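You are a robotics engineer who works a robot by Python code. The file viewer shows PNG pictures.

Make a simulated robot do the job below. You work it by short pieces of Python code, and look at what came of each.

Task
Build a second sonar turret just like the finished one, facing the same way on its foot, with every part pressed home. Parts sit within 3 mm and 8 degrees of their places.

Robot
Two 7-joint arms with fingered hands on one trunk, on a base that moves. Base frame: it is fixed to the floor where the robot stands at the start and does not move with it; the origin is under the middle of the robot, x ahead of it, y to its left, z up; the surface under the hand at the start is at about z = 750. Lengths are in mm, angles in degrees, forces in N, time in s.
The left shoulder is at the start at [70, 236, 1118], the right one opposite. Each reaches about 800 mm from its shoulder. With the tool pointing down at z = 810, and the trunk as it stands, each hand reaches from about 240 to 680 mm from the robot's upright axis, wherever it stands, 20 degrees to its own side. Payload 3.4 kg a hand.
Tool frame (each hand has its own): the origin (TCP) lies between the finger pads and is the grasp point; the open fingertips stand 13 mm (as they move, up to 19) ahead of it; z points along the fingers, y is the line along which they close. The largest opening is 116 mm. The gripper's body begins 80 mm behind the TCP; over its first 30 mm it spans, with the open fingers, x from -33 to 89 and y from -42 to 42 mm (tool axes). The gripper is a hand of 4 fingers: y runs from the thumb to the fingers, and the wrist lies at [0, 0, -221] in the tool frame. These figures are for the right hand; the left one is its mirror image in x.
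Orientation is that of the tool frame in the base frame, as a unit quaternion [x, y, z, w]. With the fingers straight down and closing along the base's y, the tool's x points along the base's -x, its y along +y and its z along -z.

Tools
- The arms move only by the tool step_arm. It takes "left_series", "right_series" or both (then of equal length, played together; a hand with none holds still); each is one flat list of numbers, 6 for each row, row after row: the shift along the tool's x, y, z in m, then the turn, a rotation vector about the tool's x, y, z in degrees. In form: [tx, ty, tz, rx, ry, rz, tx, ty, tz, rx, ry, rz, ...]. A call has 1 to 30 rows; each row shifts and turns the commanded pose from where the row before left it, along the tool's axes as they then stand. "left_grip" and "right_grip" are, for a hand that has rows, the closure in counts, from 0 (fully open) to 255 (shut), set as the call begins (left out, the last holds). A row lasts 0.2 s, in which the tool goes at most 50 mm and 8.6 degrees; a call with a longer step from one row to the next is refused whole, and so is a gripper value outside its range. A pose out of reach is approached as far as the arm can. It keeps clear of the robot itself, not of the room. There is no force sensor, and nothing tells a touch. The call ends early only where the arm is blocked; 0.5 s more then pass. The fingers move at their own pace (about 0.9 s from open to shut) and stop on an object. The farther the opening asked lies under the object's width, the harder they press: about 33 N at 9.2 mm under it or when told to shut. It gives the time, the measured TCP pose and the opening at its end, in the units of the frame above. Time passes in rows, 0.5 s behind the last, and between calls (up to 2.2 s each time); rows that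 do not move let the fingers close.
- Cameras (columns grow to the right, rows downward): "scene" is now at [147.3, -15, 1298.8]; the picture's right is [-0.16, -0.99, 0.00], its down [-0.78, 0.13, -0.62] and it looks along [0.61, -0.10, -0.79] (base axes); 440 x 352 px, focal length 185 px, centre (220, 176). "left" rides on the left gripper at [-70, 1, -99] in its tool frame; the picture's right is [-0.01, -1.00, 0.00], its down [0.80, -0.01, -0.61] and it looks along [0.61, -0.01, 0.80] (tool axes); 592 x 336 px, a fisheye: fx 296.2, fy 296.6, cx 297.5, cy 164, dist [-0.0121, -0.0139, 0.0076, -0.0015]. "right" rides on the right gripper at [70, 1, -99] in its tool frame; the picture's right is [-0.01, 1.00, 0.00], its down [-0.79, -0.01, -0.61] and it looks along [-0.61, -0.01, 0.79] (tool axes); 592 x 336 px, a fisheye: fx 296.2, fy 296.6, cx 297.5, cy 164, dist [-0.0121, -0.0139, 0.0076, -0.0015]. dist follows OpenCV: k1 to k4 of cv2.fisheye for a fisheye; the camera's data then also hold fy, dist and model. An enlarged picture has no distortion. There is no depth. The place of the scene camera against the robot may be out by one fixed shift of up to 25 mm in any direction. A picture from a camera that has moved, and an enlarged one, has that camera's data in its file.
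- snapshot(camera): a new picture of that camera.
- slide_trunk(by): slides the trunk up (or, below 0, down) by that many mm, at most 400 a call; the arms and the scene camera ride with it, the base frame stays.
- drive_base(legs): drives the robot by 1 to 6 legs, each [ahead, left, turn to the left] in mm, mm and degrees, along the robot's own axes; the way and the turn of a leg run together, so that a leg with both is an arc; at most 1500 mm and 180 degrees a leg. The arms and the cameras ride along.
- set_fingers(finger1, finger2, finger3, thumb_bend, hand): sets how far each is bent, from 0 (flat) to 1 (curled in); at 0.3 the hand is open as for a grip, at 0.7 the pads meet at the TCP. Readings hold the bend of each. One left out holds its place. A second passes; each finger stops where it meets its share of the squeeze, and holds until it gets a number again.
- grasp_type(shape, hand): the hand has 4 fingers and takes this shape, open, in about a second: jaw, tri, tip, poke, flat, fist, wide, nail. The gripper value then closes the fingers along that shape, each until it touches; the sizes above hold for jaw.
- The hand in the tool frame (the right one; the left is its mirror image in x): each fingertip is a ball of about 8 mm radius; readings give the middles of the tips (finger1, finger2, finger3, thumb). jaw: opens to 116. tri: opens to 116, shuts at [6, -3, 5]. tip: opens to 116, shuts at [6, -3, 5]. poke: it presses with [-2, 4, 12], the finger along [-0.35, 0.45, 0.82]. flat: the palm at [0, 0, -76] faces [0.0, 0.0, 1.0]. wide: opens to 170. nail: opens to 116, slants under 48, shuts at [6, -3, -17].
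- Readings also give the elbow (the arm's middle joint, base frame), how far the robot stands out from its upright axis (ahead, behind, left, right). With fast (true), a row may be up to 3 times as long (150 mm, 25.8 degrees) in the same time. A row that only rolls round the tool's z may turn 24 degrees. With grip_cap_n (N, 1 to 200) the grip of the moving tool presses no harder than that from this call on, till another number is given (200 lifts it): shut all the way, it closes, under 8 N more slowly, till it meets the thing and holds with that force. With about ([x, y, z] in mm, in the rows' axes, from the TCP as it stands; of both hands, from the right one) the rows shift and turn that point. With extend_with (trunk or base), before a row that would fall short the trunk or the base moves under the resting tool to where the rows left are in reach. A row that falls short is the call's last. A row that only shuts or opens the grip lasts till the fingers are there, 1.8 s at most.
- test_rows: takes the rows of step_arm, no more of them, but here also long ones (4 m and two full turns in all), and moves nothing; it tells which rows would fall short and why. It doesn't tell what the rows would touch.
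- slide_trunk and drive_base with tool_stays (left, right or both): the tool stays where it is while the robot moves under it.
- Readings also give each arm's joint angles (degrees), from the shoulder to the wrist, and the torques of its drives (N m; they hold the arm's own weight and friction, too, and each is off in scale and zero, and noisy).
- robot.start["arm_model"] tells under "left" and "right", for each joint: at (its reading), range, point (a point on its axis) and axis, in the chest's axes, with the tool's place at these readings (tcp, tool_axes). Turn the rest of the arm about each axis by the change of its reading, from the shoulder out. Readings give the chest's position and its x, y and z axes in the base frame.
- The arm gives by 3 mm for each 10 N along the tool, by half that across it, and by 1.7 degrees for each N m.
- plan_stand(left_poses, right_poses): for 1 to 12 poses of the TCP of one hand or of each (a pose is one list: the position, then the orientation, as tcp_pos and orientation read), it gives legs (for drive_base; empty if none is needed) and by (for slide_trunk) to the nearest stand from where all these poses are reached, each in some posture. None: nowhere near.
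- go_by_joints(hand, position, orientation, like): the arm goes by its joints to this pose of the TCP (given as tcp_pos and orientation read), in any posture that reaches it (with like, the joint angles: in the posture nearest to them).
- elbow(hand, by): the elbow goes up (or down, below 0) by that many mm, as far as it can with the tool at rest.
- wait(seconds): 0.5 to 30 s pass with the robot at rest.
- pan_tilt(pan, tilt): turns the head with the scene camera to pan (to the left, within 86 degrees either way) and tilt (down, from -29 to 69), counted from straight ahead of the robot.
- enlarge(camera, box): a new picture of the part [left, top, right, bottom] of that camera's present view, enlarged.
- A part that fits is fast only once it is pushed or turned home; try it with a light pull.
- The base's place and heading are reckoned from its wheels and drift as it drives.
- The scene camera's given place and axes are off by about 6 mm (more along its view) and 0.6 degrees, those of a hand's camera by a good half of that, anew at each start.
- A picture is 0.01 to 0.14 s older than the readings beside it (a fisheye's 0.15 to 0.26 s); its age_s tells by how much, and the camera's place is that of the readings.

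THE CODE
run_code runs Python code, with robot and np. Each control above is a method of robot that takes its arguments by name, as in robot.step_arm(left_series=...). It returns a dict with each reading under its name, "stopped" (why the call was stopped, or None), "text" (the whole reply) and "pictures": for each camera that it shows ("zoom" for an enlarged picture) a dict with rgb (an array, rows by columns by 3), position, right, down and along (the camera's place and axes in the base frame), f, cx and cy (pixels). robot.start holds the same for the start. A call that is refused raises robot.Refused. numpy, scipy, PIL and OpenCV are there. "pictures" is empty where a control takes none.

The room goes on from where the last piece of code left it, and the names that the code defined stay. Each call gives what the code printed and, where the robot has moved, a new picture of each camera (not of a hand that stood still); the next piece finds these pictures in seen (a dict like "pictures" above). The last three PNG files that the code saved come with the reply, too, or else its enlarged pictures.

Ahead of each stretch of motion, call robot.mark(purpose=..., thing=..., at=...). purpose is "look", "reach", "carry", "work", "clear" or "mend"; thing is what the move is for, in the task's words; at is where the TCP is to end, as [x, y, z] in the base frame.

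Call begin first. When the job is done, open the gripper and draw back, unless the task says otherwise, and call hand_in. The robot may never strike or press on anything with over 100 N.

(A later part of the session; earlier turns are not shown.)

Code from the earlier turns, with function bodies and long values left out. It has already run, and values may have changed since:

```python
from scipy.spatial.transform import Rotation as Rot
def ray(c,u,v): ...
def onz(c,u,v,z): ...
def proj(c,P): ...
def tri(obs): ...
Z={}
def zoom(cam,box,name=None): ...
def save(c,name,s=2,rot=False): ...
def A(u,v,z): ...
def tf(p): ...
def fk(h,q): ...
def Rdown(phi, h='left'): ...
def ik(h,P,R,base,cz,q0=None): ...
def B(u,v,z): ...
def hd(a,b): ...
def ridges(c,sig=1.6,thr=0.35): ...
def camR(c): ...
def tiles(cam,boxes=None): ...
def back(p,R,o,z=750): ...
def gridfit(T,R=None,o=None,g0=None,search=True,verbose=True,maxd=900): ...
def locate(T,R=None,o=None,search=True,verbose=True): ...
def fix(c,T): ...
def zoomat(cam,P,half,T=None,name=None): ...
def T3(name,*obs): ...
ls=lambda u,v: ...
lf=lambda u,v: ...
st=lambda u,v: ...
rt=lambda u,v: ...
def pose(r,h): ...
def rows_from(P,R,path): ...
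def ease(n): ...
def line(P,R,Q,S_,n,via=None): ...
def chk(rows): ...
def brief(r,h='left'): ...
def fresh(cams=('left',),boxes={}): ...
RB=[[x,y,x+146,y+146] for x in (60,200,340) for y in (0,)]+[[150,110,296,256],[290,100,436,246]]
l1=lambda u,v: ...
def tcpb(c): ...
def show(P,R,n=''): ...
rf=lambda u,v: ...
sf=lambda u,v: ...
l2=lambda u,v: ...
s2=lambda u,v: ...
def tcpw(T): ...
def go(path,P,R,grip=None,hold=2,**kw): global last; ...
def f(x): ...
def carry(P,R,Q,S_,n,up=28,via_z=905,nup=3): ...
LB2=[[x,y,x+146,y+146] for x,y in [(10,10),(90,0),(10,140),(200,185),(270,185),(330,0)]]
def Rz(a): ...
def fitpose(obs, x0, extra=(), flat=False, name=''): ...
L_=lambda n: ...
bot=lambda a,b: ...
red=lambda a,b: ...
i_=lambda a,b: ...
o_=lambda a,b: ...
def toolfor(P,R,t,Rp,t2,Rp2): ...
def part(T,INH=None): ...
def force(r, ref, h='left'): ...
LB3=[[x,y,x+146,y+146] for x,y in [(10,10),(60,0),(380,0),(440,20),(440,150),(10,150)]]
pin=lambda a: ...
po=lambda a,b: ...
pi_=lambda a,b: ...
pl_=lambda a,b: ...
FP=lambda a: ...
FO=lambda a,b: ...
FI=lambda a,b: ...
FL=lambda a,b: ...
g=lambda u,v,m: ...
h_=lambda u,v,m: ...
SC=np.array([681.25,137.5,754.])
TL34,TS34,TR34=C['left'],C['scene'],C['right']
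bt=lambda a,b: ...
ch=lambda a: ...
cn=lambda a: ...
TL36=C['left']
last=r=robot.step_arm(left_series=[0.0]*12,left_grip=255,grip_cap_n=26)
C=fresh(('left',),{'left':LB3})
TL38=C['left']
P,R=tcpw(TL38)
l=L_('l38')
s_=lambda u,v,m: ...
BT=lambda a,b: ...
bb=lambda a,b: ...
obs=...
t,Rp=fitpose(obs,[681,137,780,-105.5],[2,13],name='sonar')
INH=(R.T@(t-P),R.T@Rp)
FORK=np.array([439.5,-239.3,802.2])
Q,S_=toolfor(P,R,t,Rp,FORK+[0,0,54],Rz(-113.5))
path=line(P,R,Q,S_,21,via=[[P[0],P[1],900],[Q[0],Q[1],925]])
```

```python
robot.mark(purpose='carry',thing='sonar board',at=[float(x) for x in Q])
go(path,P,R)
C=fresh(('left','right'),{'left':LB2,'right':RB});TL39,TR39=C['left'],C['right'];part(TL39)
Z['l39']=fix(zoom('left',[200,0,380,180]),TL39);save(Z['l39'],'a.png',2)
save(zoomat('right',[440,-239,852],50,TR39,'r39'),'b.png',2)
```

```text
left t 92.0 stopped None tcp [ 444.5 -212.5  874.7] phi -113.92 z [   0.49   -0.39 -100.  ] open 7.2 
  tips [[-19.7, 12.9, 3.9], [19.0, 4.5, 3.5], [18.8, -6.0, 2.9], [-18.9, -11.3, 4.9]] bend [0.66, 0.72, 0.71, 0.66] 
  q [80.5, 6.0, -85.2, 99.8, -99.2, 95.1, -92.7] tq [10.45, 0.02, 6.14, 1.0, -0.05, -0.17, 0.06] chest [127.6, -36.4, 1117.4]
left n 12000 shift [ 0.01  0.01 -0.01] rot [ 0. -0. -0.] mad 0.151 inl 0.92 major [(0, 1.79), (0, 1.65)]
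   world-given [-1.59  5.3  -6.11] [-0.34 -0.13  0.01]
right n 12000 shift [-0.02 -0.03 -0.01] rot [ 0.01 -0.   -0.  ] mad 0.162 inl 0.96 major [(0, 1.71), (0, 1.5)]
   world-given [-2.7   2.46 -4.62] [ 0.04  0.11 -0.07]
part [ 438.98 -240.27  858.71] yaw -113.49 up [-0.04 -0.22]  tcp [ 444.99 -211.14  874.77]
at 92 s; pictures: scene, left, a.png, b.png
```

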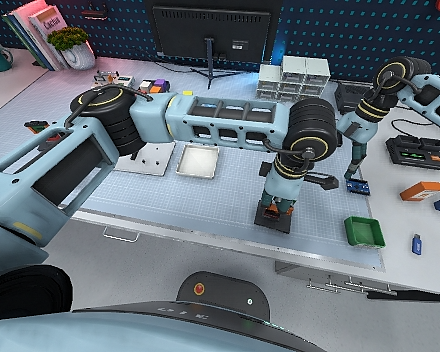

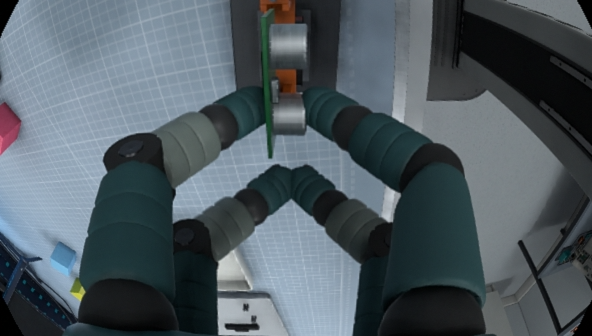

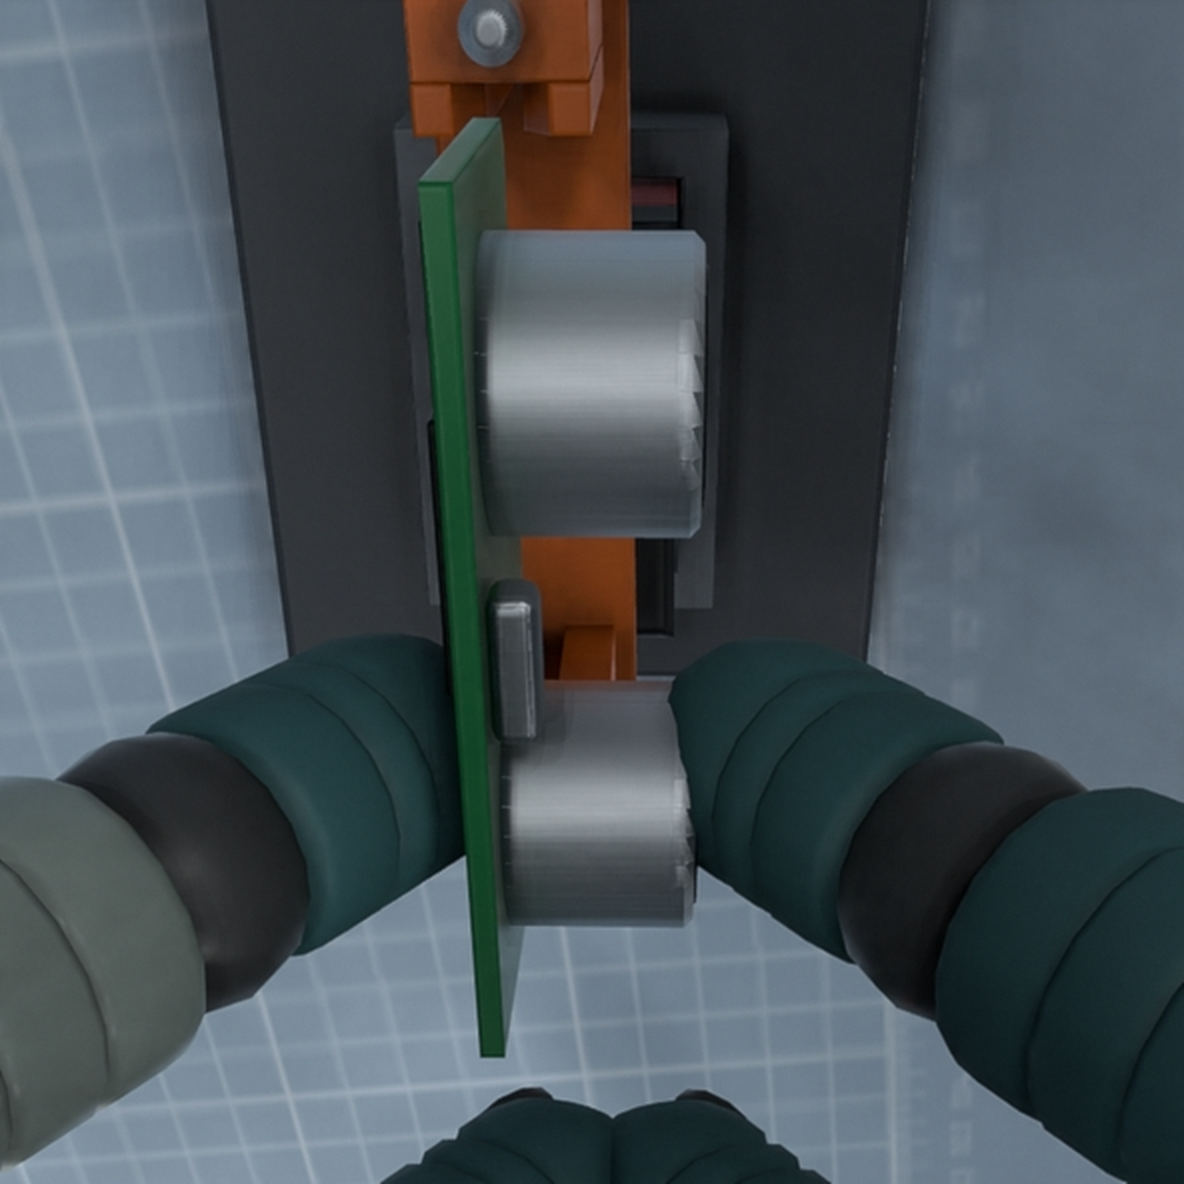

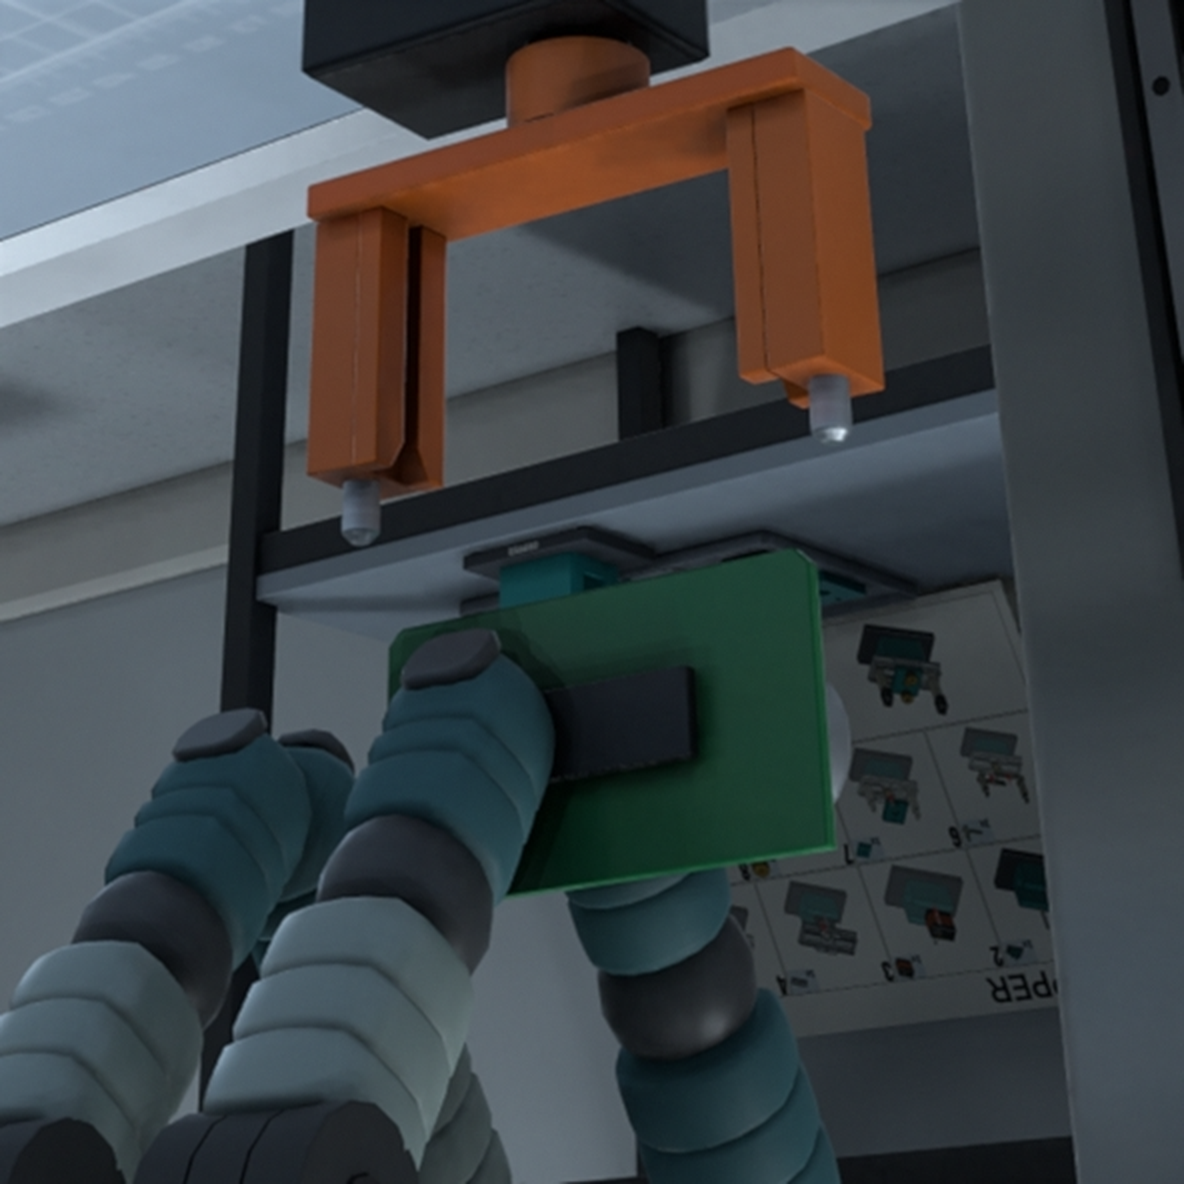

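```python
l,r_=L_('l39'),L_('r39')
sb=lambda a,b:(lambda e:(25*a,.75*b,e[0]));be=lambda a:(lambda e:(e[1]*a,.75,e[2]))
obs=[l(418,183,BT(1,1)),l(452,183,BT(1,-1)),l(480,1057,BT(-1,1)),l(505,1057,BT(-1,-1)),l(473,118,sb(1,1)),l(498,118,sb(1,-1)),l(428,424,lambda e:(e[3],2.46,e[4])),
r_(808,562,sb(1,1)),r_(388,648,sb(-1,1)),r_(795,548,be(1)),r_(400,630,be(-1)),r_(826,848,BT(1,1)),r_(835,851,BT(1,-1)),r_(689,757,lambda e:(e[3],2.46,e[4])),r_(685,666,lambda e:(e[3],2.46,e[5]))]
t,Rp=fitpose(obs,[439,-240,858,-113.5],[2.6,23.5,1,12,17,9],name='sonar')
obs=[l(488,30,FP(1)),l(414,135,FI(1,1)),l(592,135,FI(1,-1)),l(411,82,(25.75,5.93,39.9)),l(590,80,(25.75,-5.93,39.9)),l(612,626,(-22.55,-5.93,12)),l(565,627,(-22.55,-1.2,12)),
r_(832,438,FP(1)),r_(361,541,FP(-1)),r_(826,356,FO(1,1)),r_(885,388,FO(1,-1)),r_(741,377,FI(1,1)),r_(308,473,FO(-1,1)),r_(443,486,FI(-1,-1)),r_(797,81,FL(1,1)),r_(872,126,FL(1,-1)),r_(307,215,FL(-1,1)),r_(446,238,(-22.55,-5.93,12))]
fkp,fkR=fitpose(obs,[439.5,-239.4,802,-113.6],name='fork')
print('board in fork',fkR.T@(t-fkp),Rot.from_matrix(fkR.T@Rp).as_euler('xyz',degrees=True))
```

```text
sonar pos [ 439.15 -239.95  857.72] yaw -113.31 up xy(deg) [ 0.26 -0.82] extra [ 1.57 23.6   0.06 11.84 17.1   9.17] 
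   err [0.04 0.1  0.12 0.14 0.04 0.02 0.08 0.08 0.09 0.05 0.06 0.18 0.14 0.03 0.05]
fork pos [ 439.51 -239.4   802.5 ] yaw -113.07 up xy(deg) [ 0.24 -0.3 ] extra [] 
   err [0.08 0.08 0.08 0.1  0.04 0.22 0.19 0.2  0.11 0.17 0.13 0.16 0.37 0.17 0.53 0.12 0.13 0.4 ]
board in fork [ 0.47 -0.44 55.22] [-0.22  0.46 -0.24]
at 92 s; pictures: none, as the robot has not moved
```

```python
P,R=tcpw(TL39);INH=(R.T@(t-P),R.T@Rp)
RF=Rot.from_rotvec(np.radians([0.2,0.15,0])).as_matrix()@Rz(-113.25);TOPF=fkp+fkR@[0,0,39.9];print(TOPF,np.degrees(RF[:2,2]))
Q,S_=toolfor(P,R,t,Rp,TOPF+[0,0,1.5],RF);show(Q,S_)
go(line(P,R,Q,S_,4),P,R)
C=fresh(('left',),{'left':LB2});TL40=C['left'];P,R,t,Rp=part(TL40);print('in fork',RF.T@(t-TOPF))
Z['l40']=fix(zoom('left',[200,0,380,180]),TL40);save(Z['l40'],'a.png',2)
save(zoomat('right',[440,-239,848],42,TR39,'r40'),'b.png',2)
```

```text
[ 439.68 -239.61  842.4 ] [ 0.15 -0.2 ]
 [ 445.45 -210.61  860.65] phi -113.74 tilt xy (deg) [ 0.55 -0.79]
left t 93.5 stopped None tcp [ 445.6 -212.3  860.2] phi -113.93 z [  0.09  -1.61 -99.99] open 7.5 
  tips [[-19.7, 12.9, 3.9], [19.0, 4.5, 3.5], [18.8, -6.0, 2.9], [-19.5, -11.3, 2.4]] bend [0.66, 0.72, 0.71, 0.66] 
  q [79.2, 7.1, -86.5, 100.3, -100.9, 93.0, -93.0] tq [11.01, -1.09, 5.87, 1.09, -0.02, -0.03, -0.01] chest [127.6, -36.4, 1117.4]
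left n 12000 shift [-0.   -0.03  0.01] rot [0. 0. 0.] mad 0.149 inl 0.93 major [(0, 1.76), (0, 1.62)]
   world-given [-2.67  5.64 -4.64] [-0.32 -0.2  -0.09]
part [ 440.21 -238.35  843.48] yaw -113.32 up [0.4  0.01]  tcp [ 446.09 -209.29  860.1 ]
in fork [-1.37 -0.02  1.08]
at 94 s; pictures: scene, left, a.png, b.png
```

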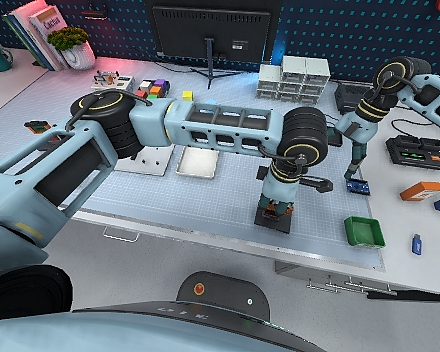

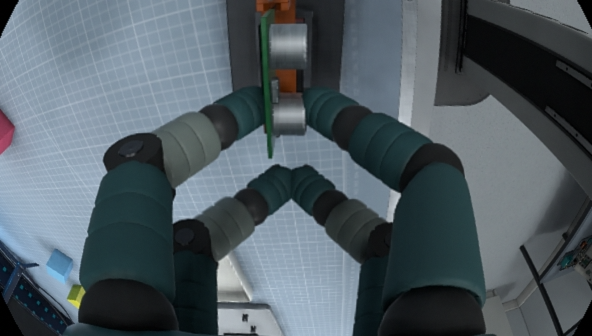

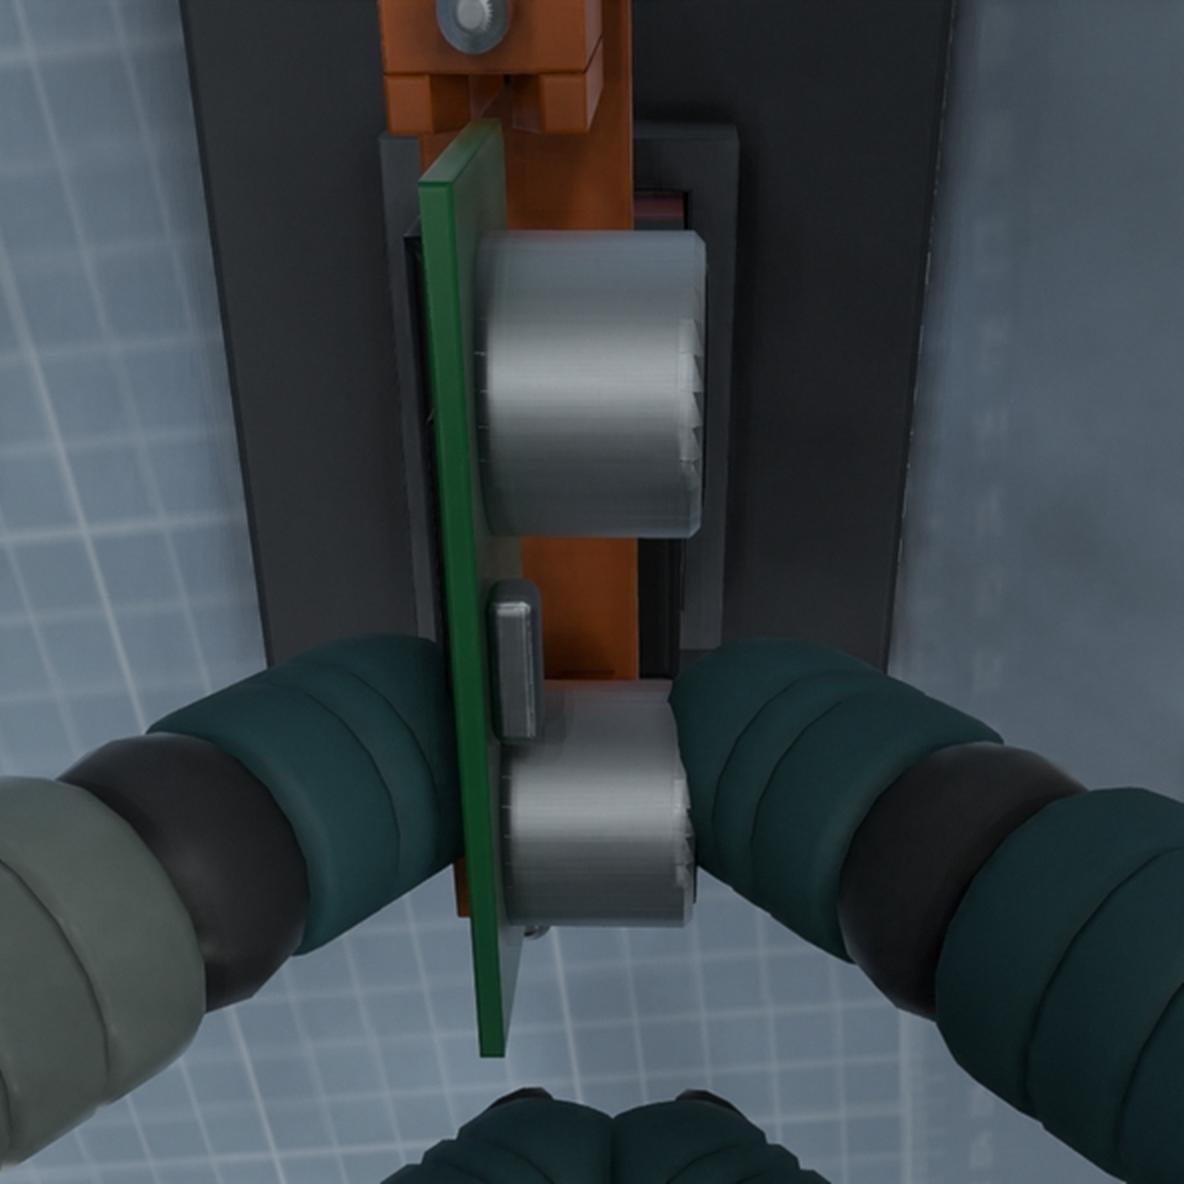

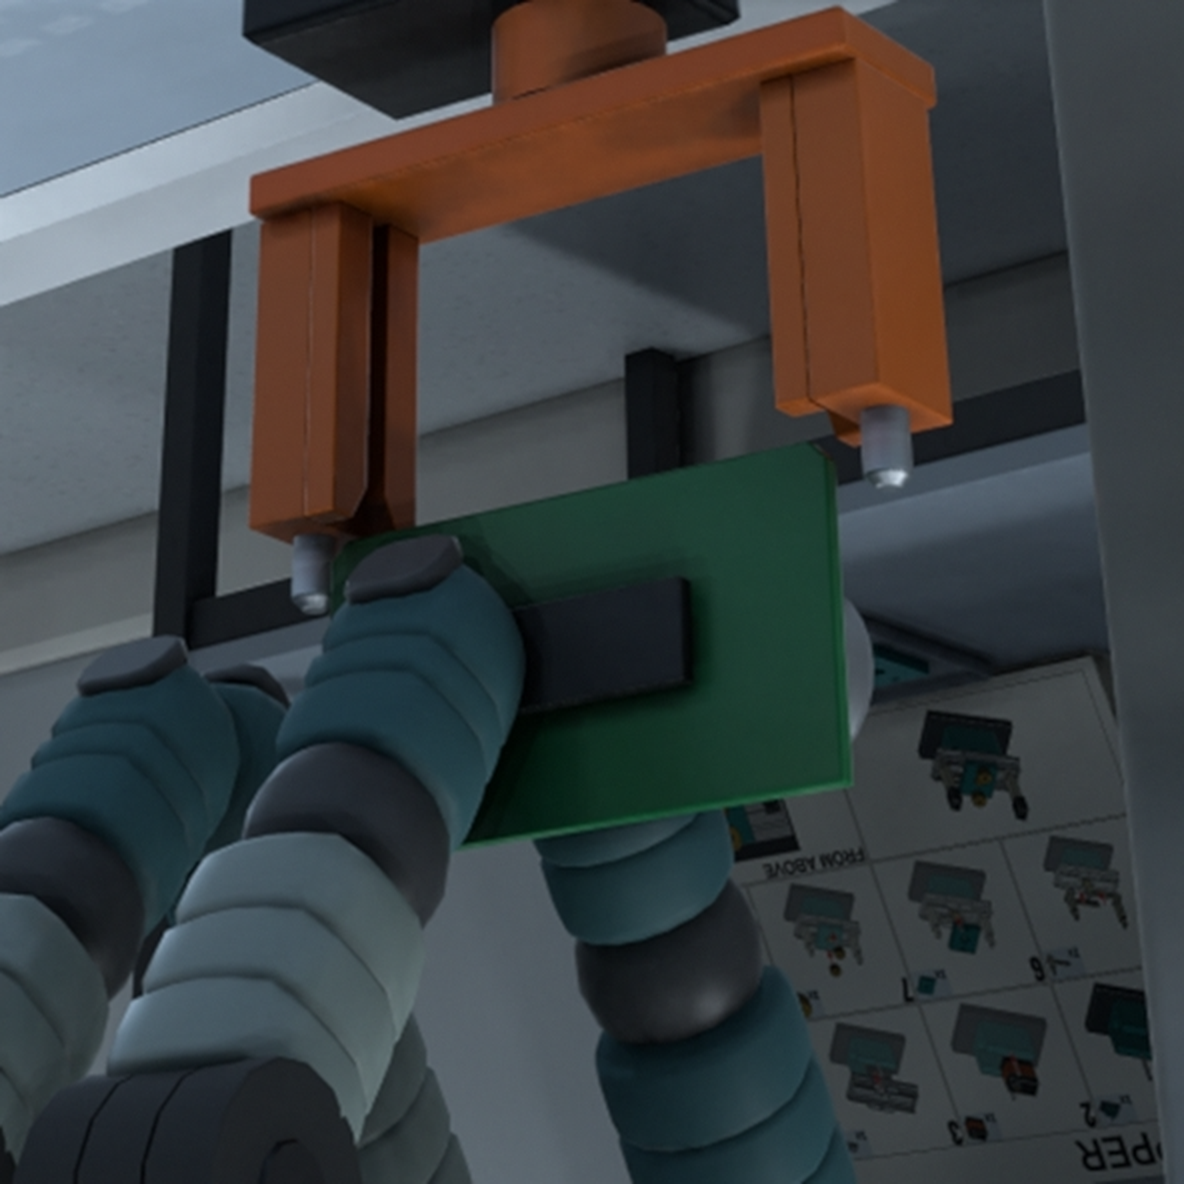

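```python
ref=last
d=RF@[1.5,0,0]
go([(P+d,R),(P+d+[0,0,-1.6],R)],P,R)
C=fresh(('left',),{'left':LB2});TL41=C['left'];P,R,t,Rp=part(TL41);print('in fork',RF.T@(t-TOPF))
Z['l41']=fix(zoom('left',[200,0,380,180]),TL41);save(Z['l41'],'a.png',2)
save(zoomat('right',[440,-239,848],42,TR39,'r41'),'b.png',2)
```

```text
left t 94.4 stopped None tcp [ 444.7 -212.4  859.7] phi -113.93 z [  0.09  -1.61 -99.99] open 7.6 
  tips [[-19.7, 12.9, 3.9], [19.0, 4.5, 3.5], [18.8, -6.0, 2.9], [-17.4, -11.0, 2.9]] bend [0.67, 0.72, 0.71, 0.66] 
  q [79.1, 6.8, -86.6, 100.1, -101.0, 92.9, -93.0] tq [10.3, -0.4, 6.06, 1.32, -0.05, -0.17, 0.01] chest [127.6, -36.4, 1117.4]
left n 12000 shift [-0.01 -0.02  0.  ] rot [0. 0. 0.] mad 0.148 inl 0.93 major [(0, 1.76), (0, 1.6)]
   world-given [-1.98  4.41 -3.91] [-0.31 -0.21 -0.  ]
part [ 439.48 -239.97  842.82] yaw -113.33 up [0.41 0.  ]  tcp [ 445.37 -210.91  859.44]
in fork [ 0.4  -0.04  0.41]
at 94 s; pictures: scene, a.png, b.png
```

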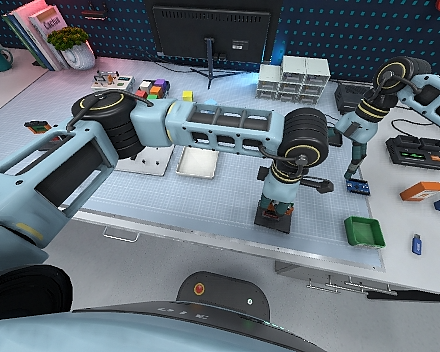

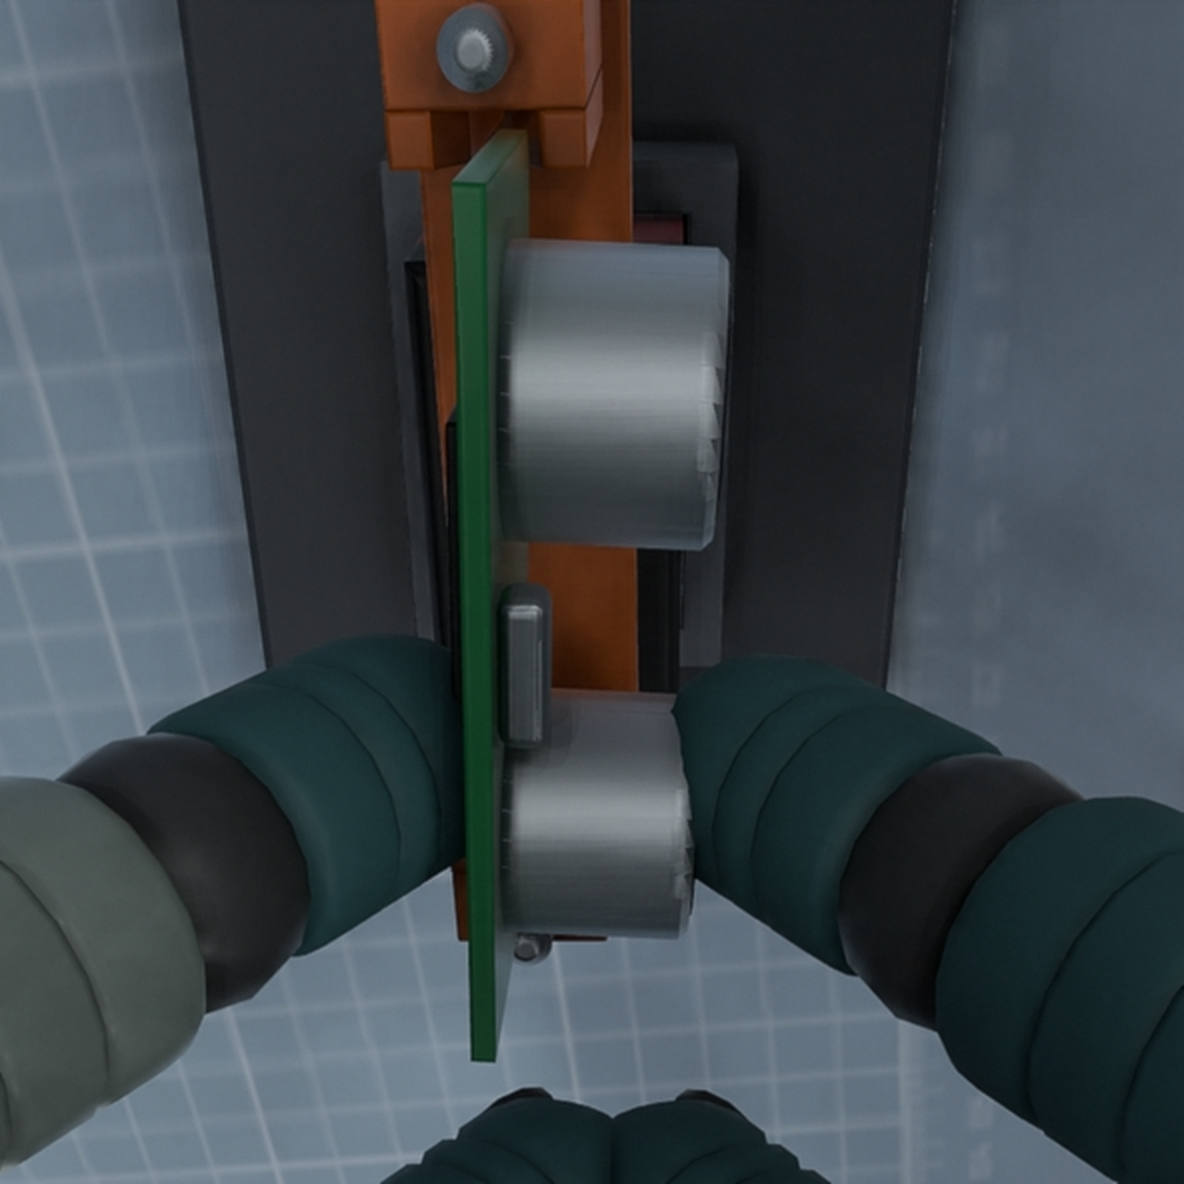

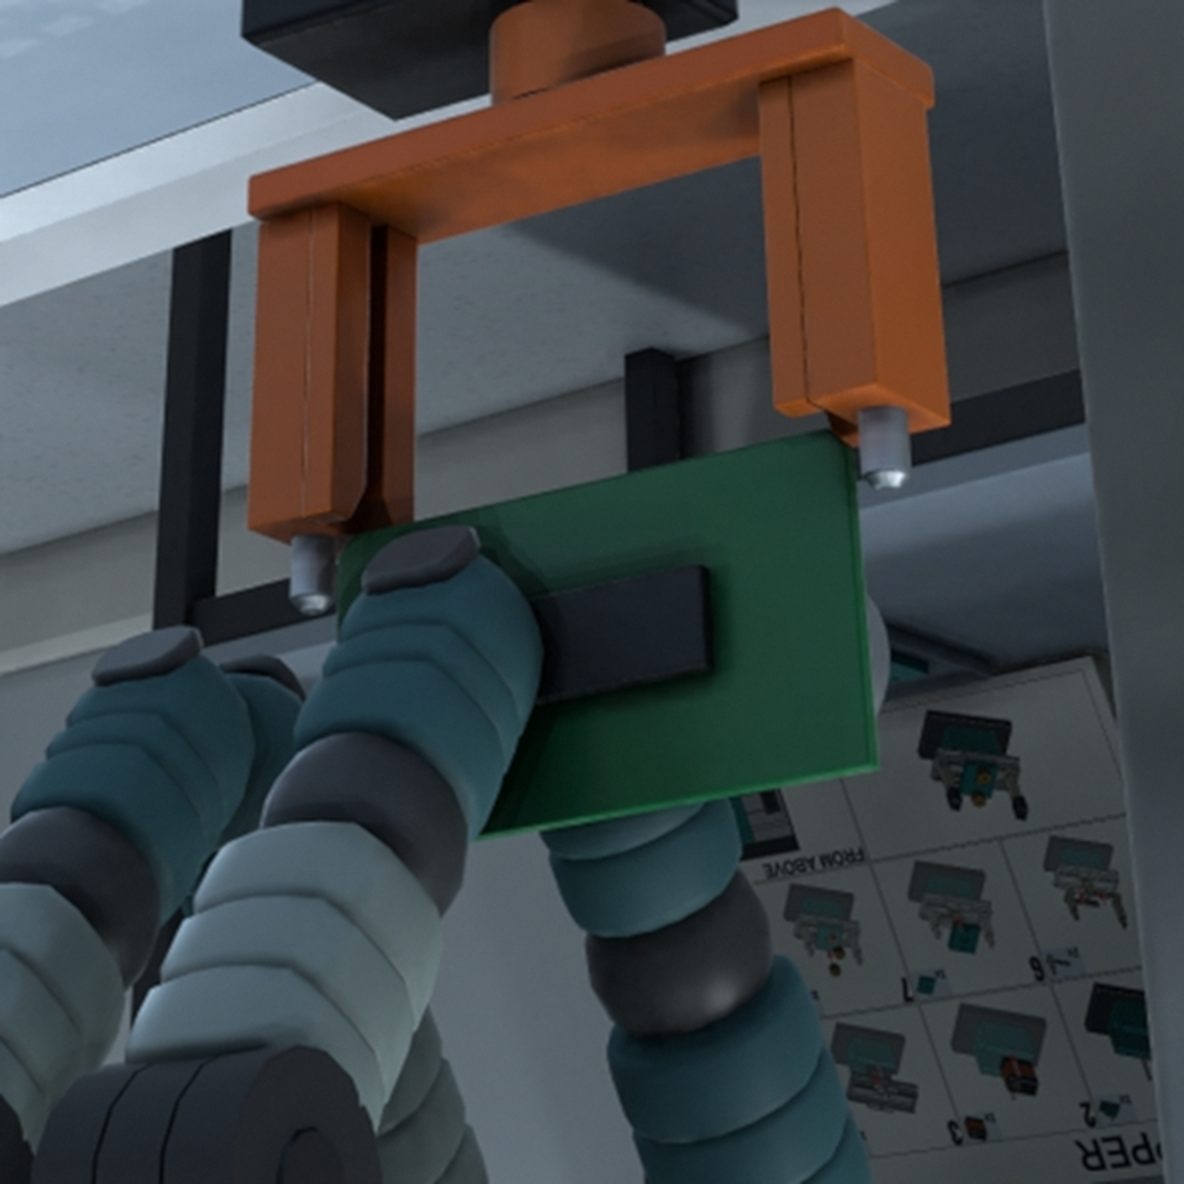

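```python
l,r_=L_('l41'),L_('r41')
SB=lambda a,b:(25*a,.75*b,1.55);CH=lambda a,z:(11.84*a,2.46,z)
obs=[l(452,182,BT(1,1)),l(486,183,BT(1,-1)),l(471,1061,BT(-1,1)),l(496,1062,BT(-1,-1)),l(500,129,SB(1,1)),l(525,130,SB(1,-1)),l(446,424,CH(1,17.1)),
r_(866,767,BT(1,1)),r_(878,769,BT(1,-1)),r_(706,671,CH(1,17.1)),r_(702,566,CH(1,9.17)),r_(830,429,(23.6,.75,0)),r_(340,553,SB(-1,1))]
t,Rp=fitpose(obs,[439,-240,843,-113.5],name='sonar')
print('in fork',RF.T@(t-TOPF),Rot.from_matrix(RF.T@Rp).as_euler('xyz',degrees=True))
for a in (1,-1): print('corner',a,RF.T@(t+Rp@[25*a,0,1.5]-TOPF))
print('pins proj',proj(Z['r41'],[fkp+fkR@FP(1),fkp+fkR@FP(-1)])*2,proj(Z['r40'],[fkp+fkR@FP(1),fkp+fkR@FP(-1)])*2,proj(Z['l41'],[fkp+fkR@FP(1),fkp+fkR@FP(-1)])*2)
```

```text
sonar pos [ 439.25 -239.27  842.72] yaw -115.71 up xy(deg) [ 0.02 -0.92] extra [] 
   err [0.1  0.16 0.09 0.09 0.09 0.07 0.16 0.38 0.21 0.24 0.13 0.12 0.07]
in fork [-0.15 -0.53  0.32] [-0.19  0.7  -2.46]
corner 1 [24.84 -1.6   1.51]
corner -1 [-25.11   0.55   2.12]
pins proj [[889.74 484.91]
 [312.8  609.03]] [[889.74 484.91]
 [312.8  609.03]] [[471.86  51.13]
 [522.21 949.54]]
at 94 s; pictures: none, as the robot has not moved
```

```python
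P,R=tcpw(TL41);INH=(R.T@(t-P),R.T@Rp)
Q,S_=toolfor(P,R,t,Rp,TOPF+[0,0,0.2],RF);show(Q,S_)
robot.mark(purpose='work',thing='sonar board',at=[445,-211,832])
go(line(P,R,Q,S_,2)+[(Q+[0,0,-2.8],S_)],P,R);force(last,ref)
C=fresh(('left',),{'left':LB2});TL42=C['left'];P,R,t,Rp=part(TL42);print('in fork',RF.T@(t-TOPF))
Z['l42']=fix(zoom('left',[200,0,380,180]),TL42);save(Z['l42'],'a.png',2)
save(zoomat('right',[440,-239,848],42,TR39,'r42'),'b.png',2)
```

```text
[ 444.6  -210.81  858.95] phi -111.36 tilt xy (deg) [ 0.25 -1.69]
left t 95.5 stopped None tcp [ 443.6 -212.9  856.4] phi -111.36 z [  0.08  -2.61 -99.97] open 7.6 
  tips [[-19.7, 12.9, 3.9], [19.0, 4.5, 3.5], [18.8, -6.0, 2.9], [-17.4, -11.0, 2.9]] bend [0.67, 0.72, 0.71, 0.66] 
  q [78.6, 7.1, -86.8, 100.5, -101.6, 92.3, -90.5] tq [10.56, -0.71, 5.77, 1.36, 0.03, -0.06, -0.04] chest [127.6, -36.5, 1117.4]
force on tool ~ [ 0.24 -0.81  0.37]
left n 12000 shift [-0.   -0.01  0.  ] rot [-0.  0. -0.] mad 0.152 inl 0.93 major [(0, 1.76), (0, 1.62)]
   world-given [-1.46  6.14 -4.13] [-0.35 -0.13 -0.06]
part [ 439.61 -239.18  840.09] yaw -113.32 up [ 0.2  -0.44]  tcp [ 444.58 -210.46  856.56]
in fork [-0.37 -0.22 -2.31]
at 96 s; pictures: scene, left, a.png, b.png
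```

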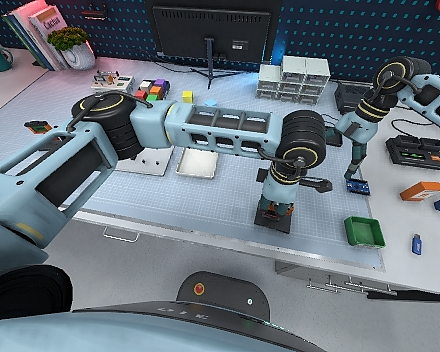

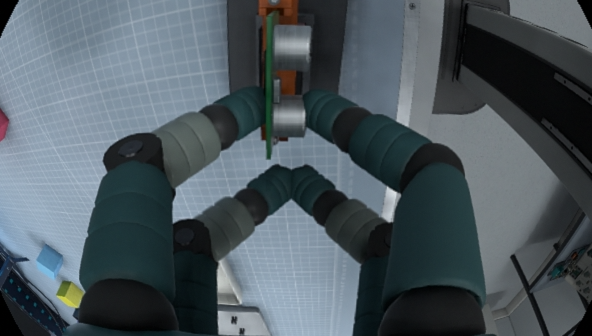

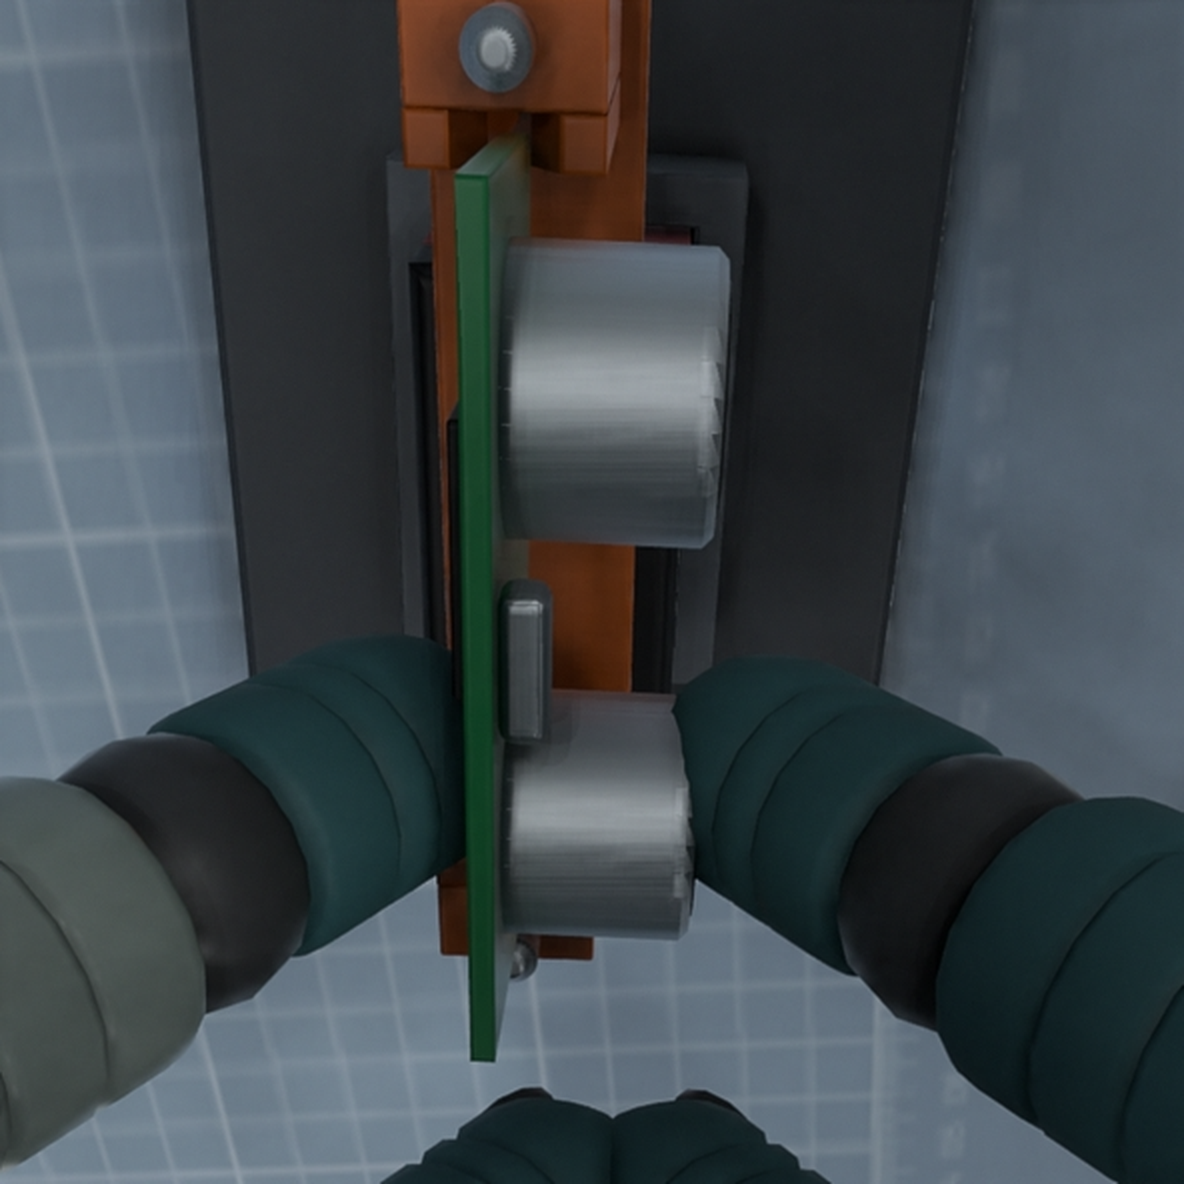

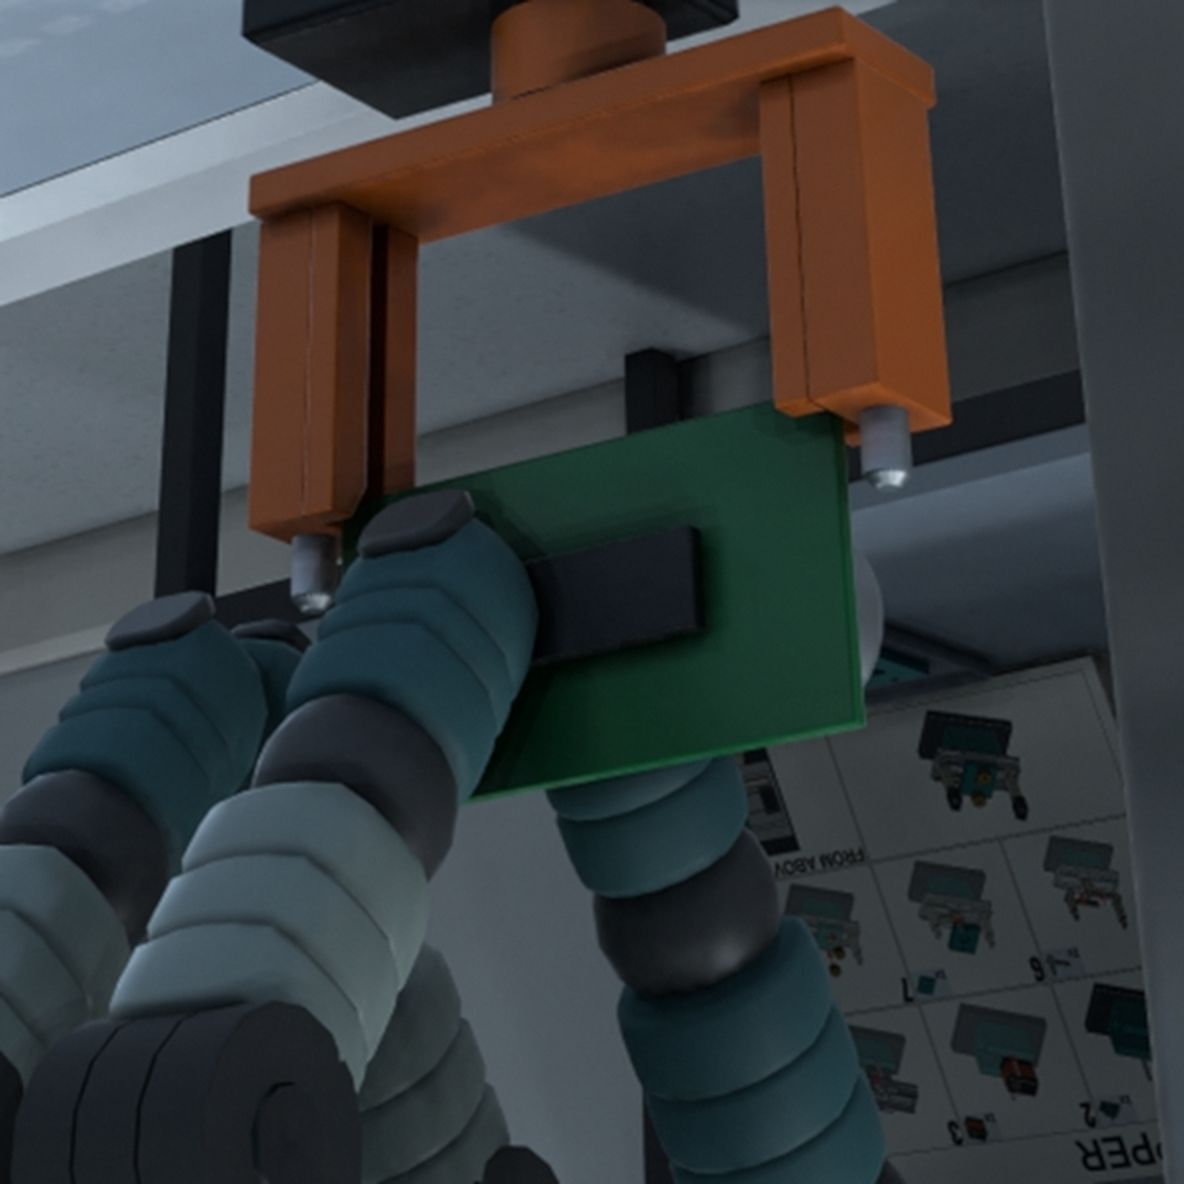

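```python
d=RF@[0.25,0.2,0]
go([(P+d+[0,0,-z],R) for z in (2,5,9,13)],P,R);force(last,ref)
C=fresh(('left',),{'left':LB2});TL43=C['left'];P,R,t,Rp=part(TL43);print('in fork',RF.T@(t-TOPF))
Z['l43']=fix(zoom('left',[200,0,380,180]),TL43);save(Z['l43'],'a.png',2)
save(zoomat('right',[440,-239,835],42,TR39,'r43'),'b.png',2)
```

```text
left t 97.3 stopped None tcp [ 443.8 -214.7  844.6] phi -111.36 z [  0.08  -2.61 -99.97] open 7.5 
  tips [[-19.7, 12.9, 3.9], [19.0, 4.5, 3.5], [18.8, -6.0, 2.9], [-18.8, -10.9, 4.5]] bend [0.67, 0.72, 0.71, 0.66] 
  q [77.6, 7.0, -88.1, 99.7, -102.8, 91.0, -90.8] tq [11.34, 0.16, 6.12, 1.28, -0.1, -0.11, -0.03] chest [127.6, -36.4, 1117.4]
force on tool ~ [-1.1  -1.73 -1.3 ]
left n 12000 shift [ 0. -0. -0.] rot [ 0. -0.  0.] mad 0.151 inl 0.93 major [(0, 1.75), (0, 1.59)]
   world-given [-1.18  6.73 -6.2 ] [-0.27 -0.27 -0.11]
part [ 439.81 -240.65  825.94] yaw -113.30 up [ 0.18 -0.46]  tcp [ 444.76 -211.93  842.42]
in fork [  0.94   0.59 -16.46]
at 97 s; pictures: scene, left, a.png, b.png
```

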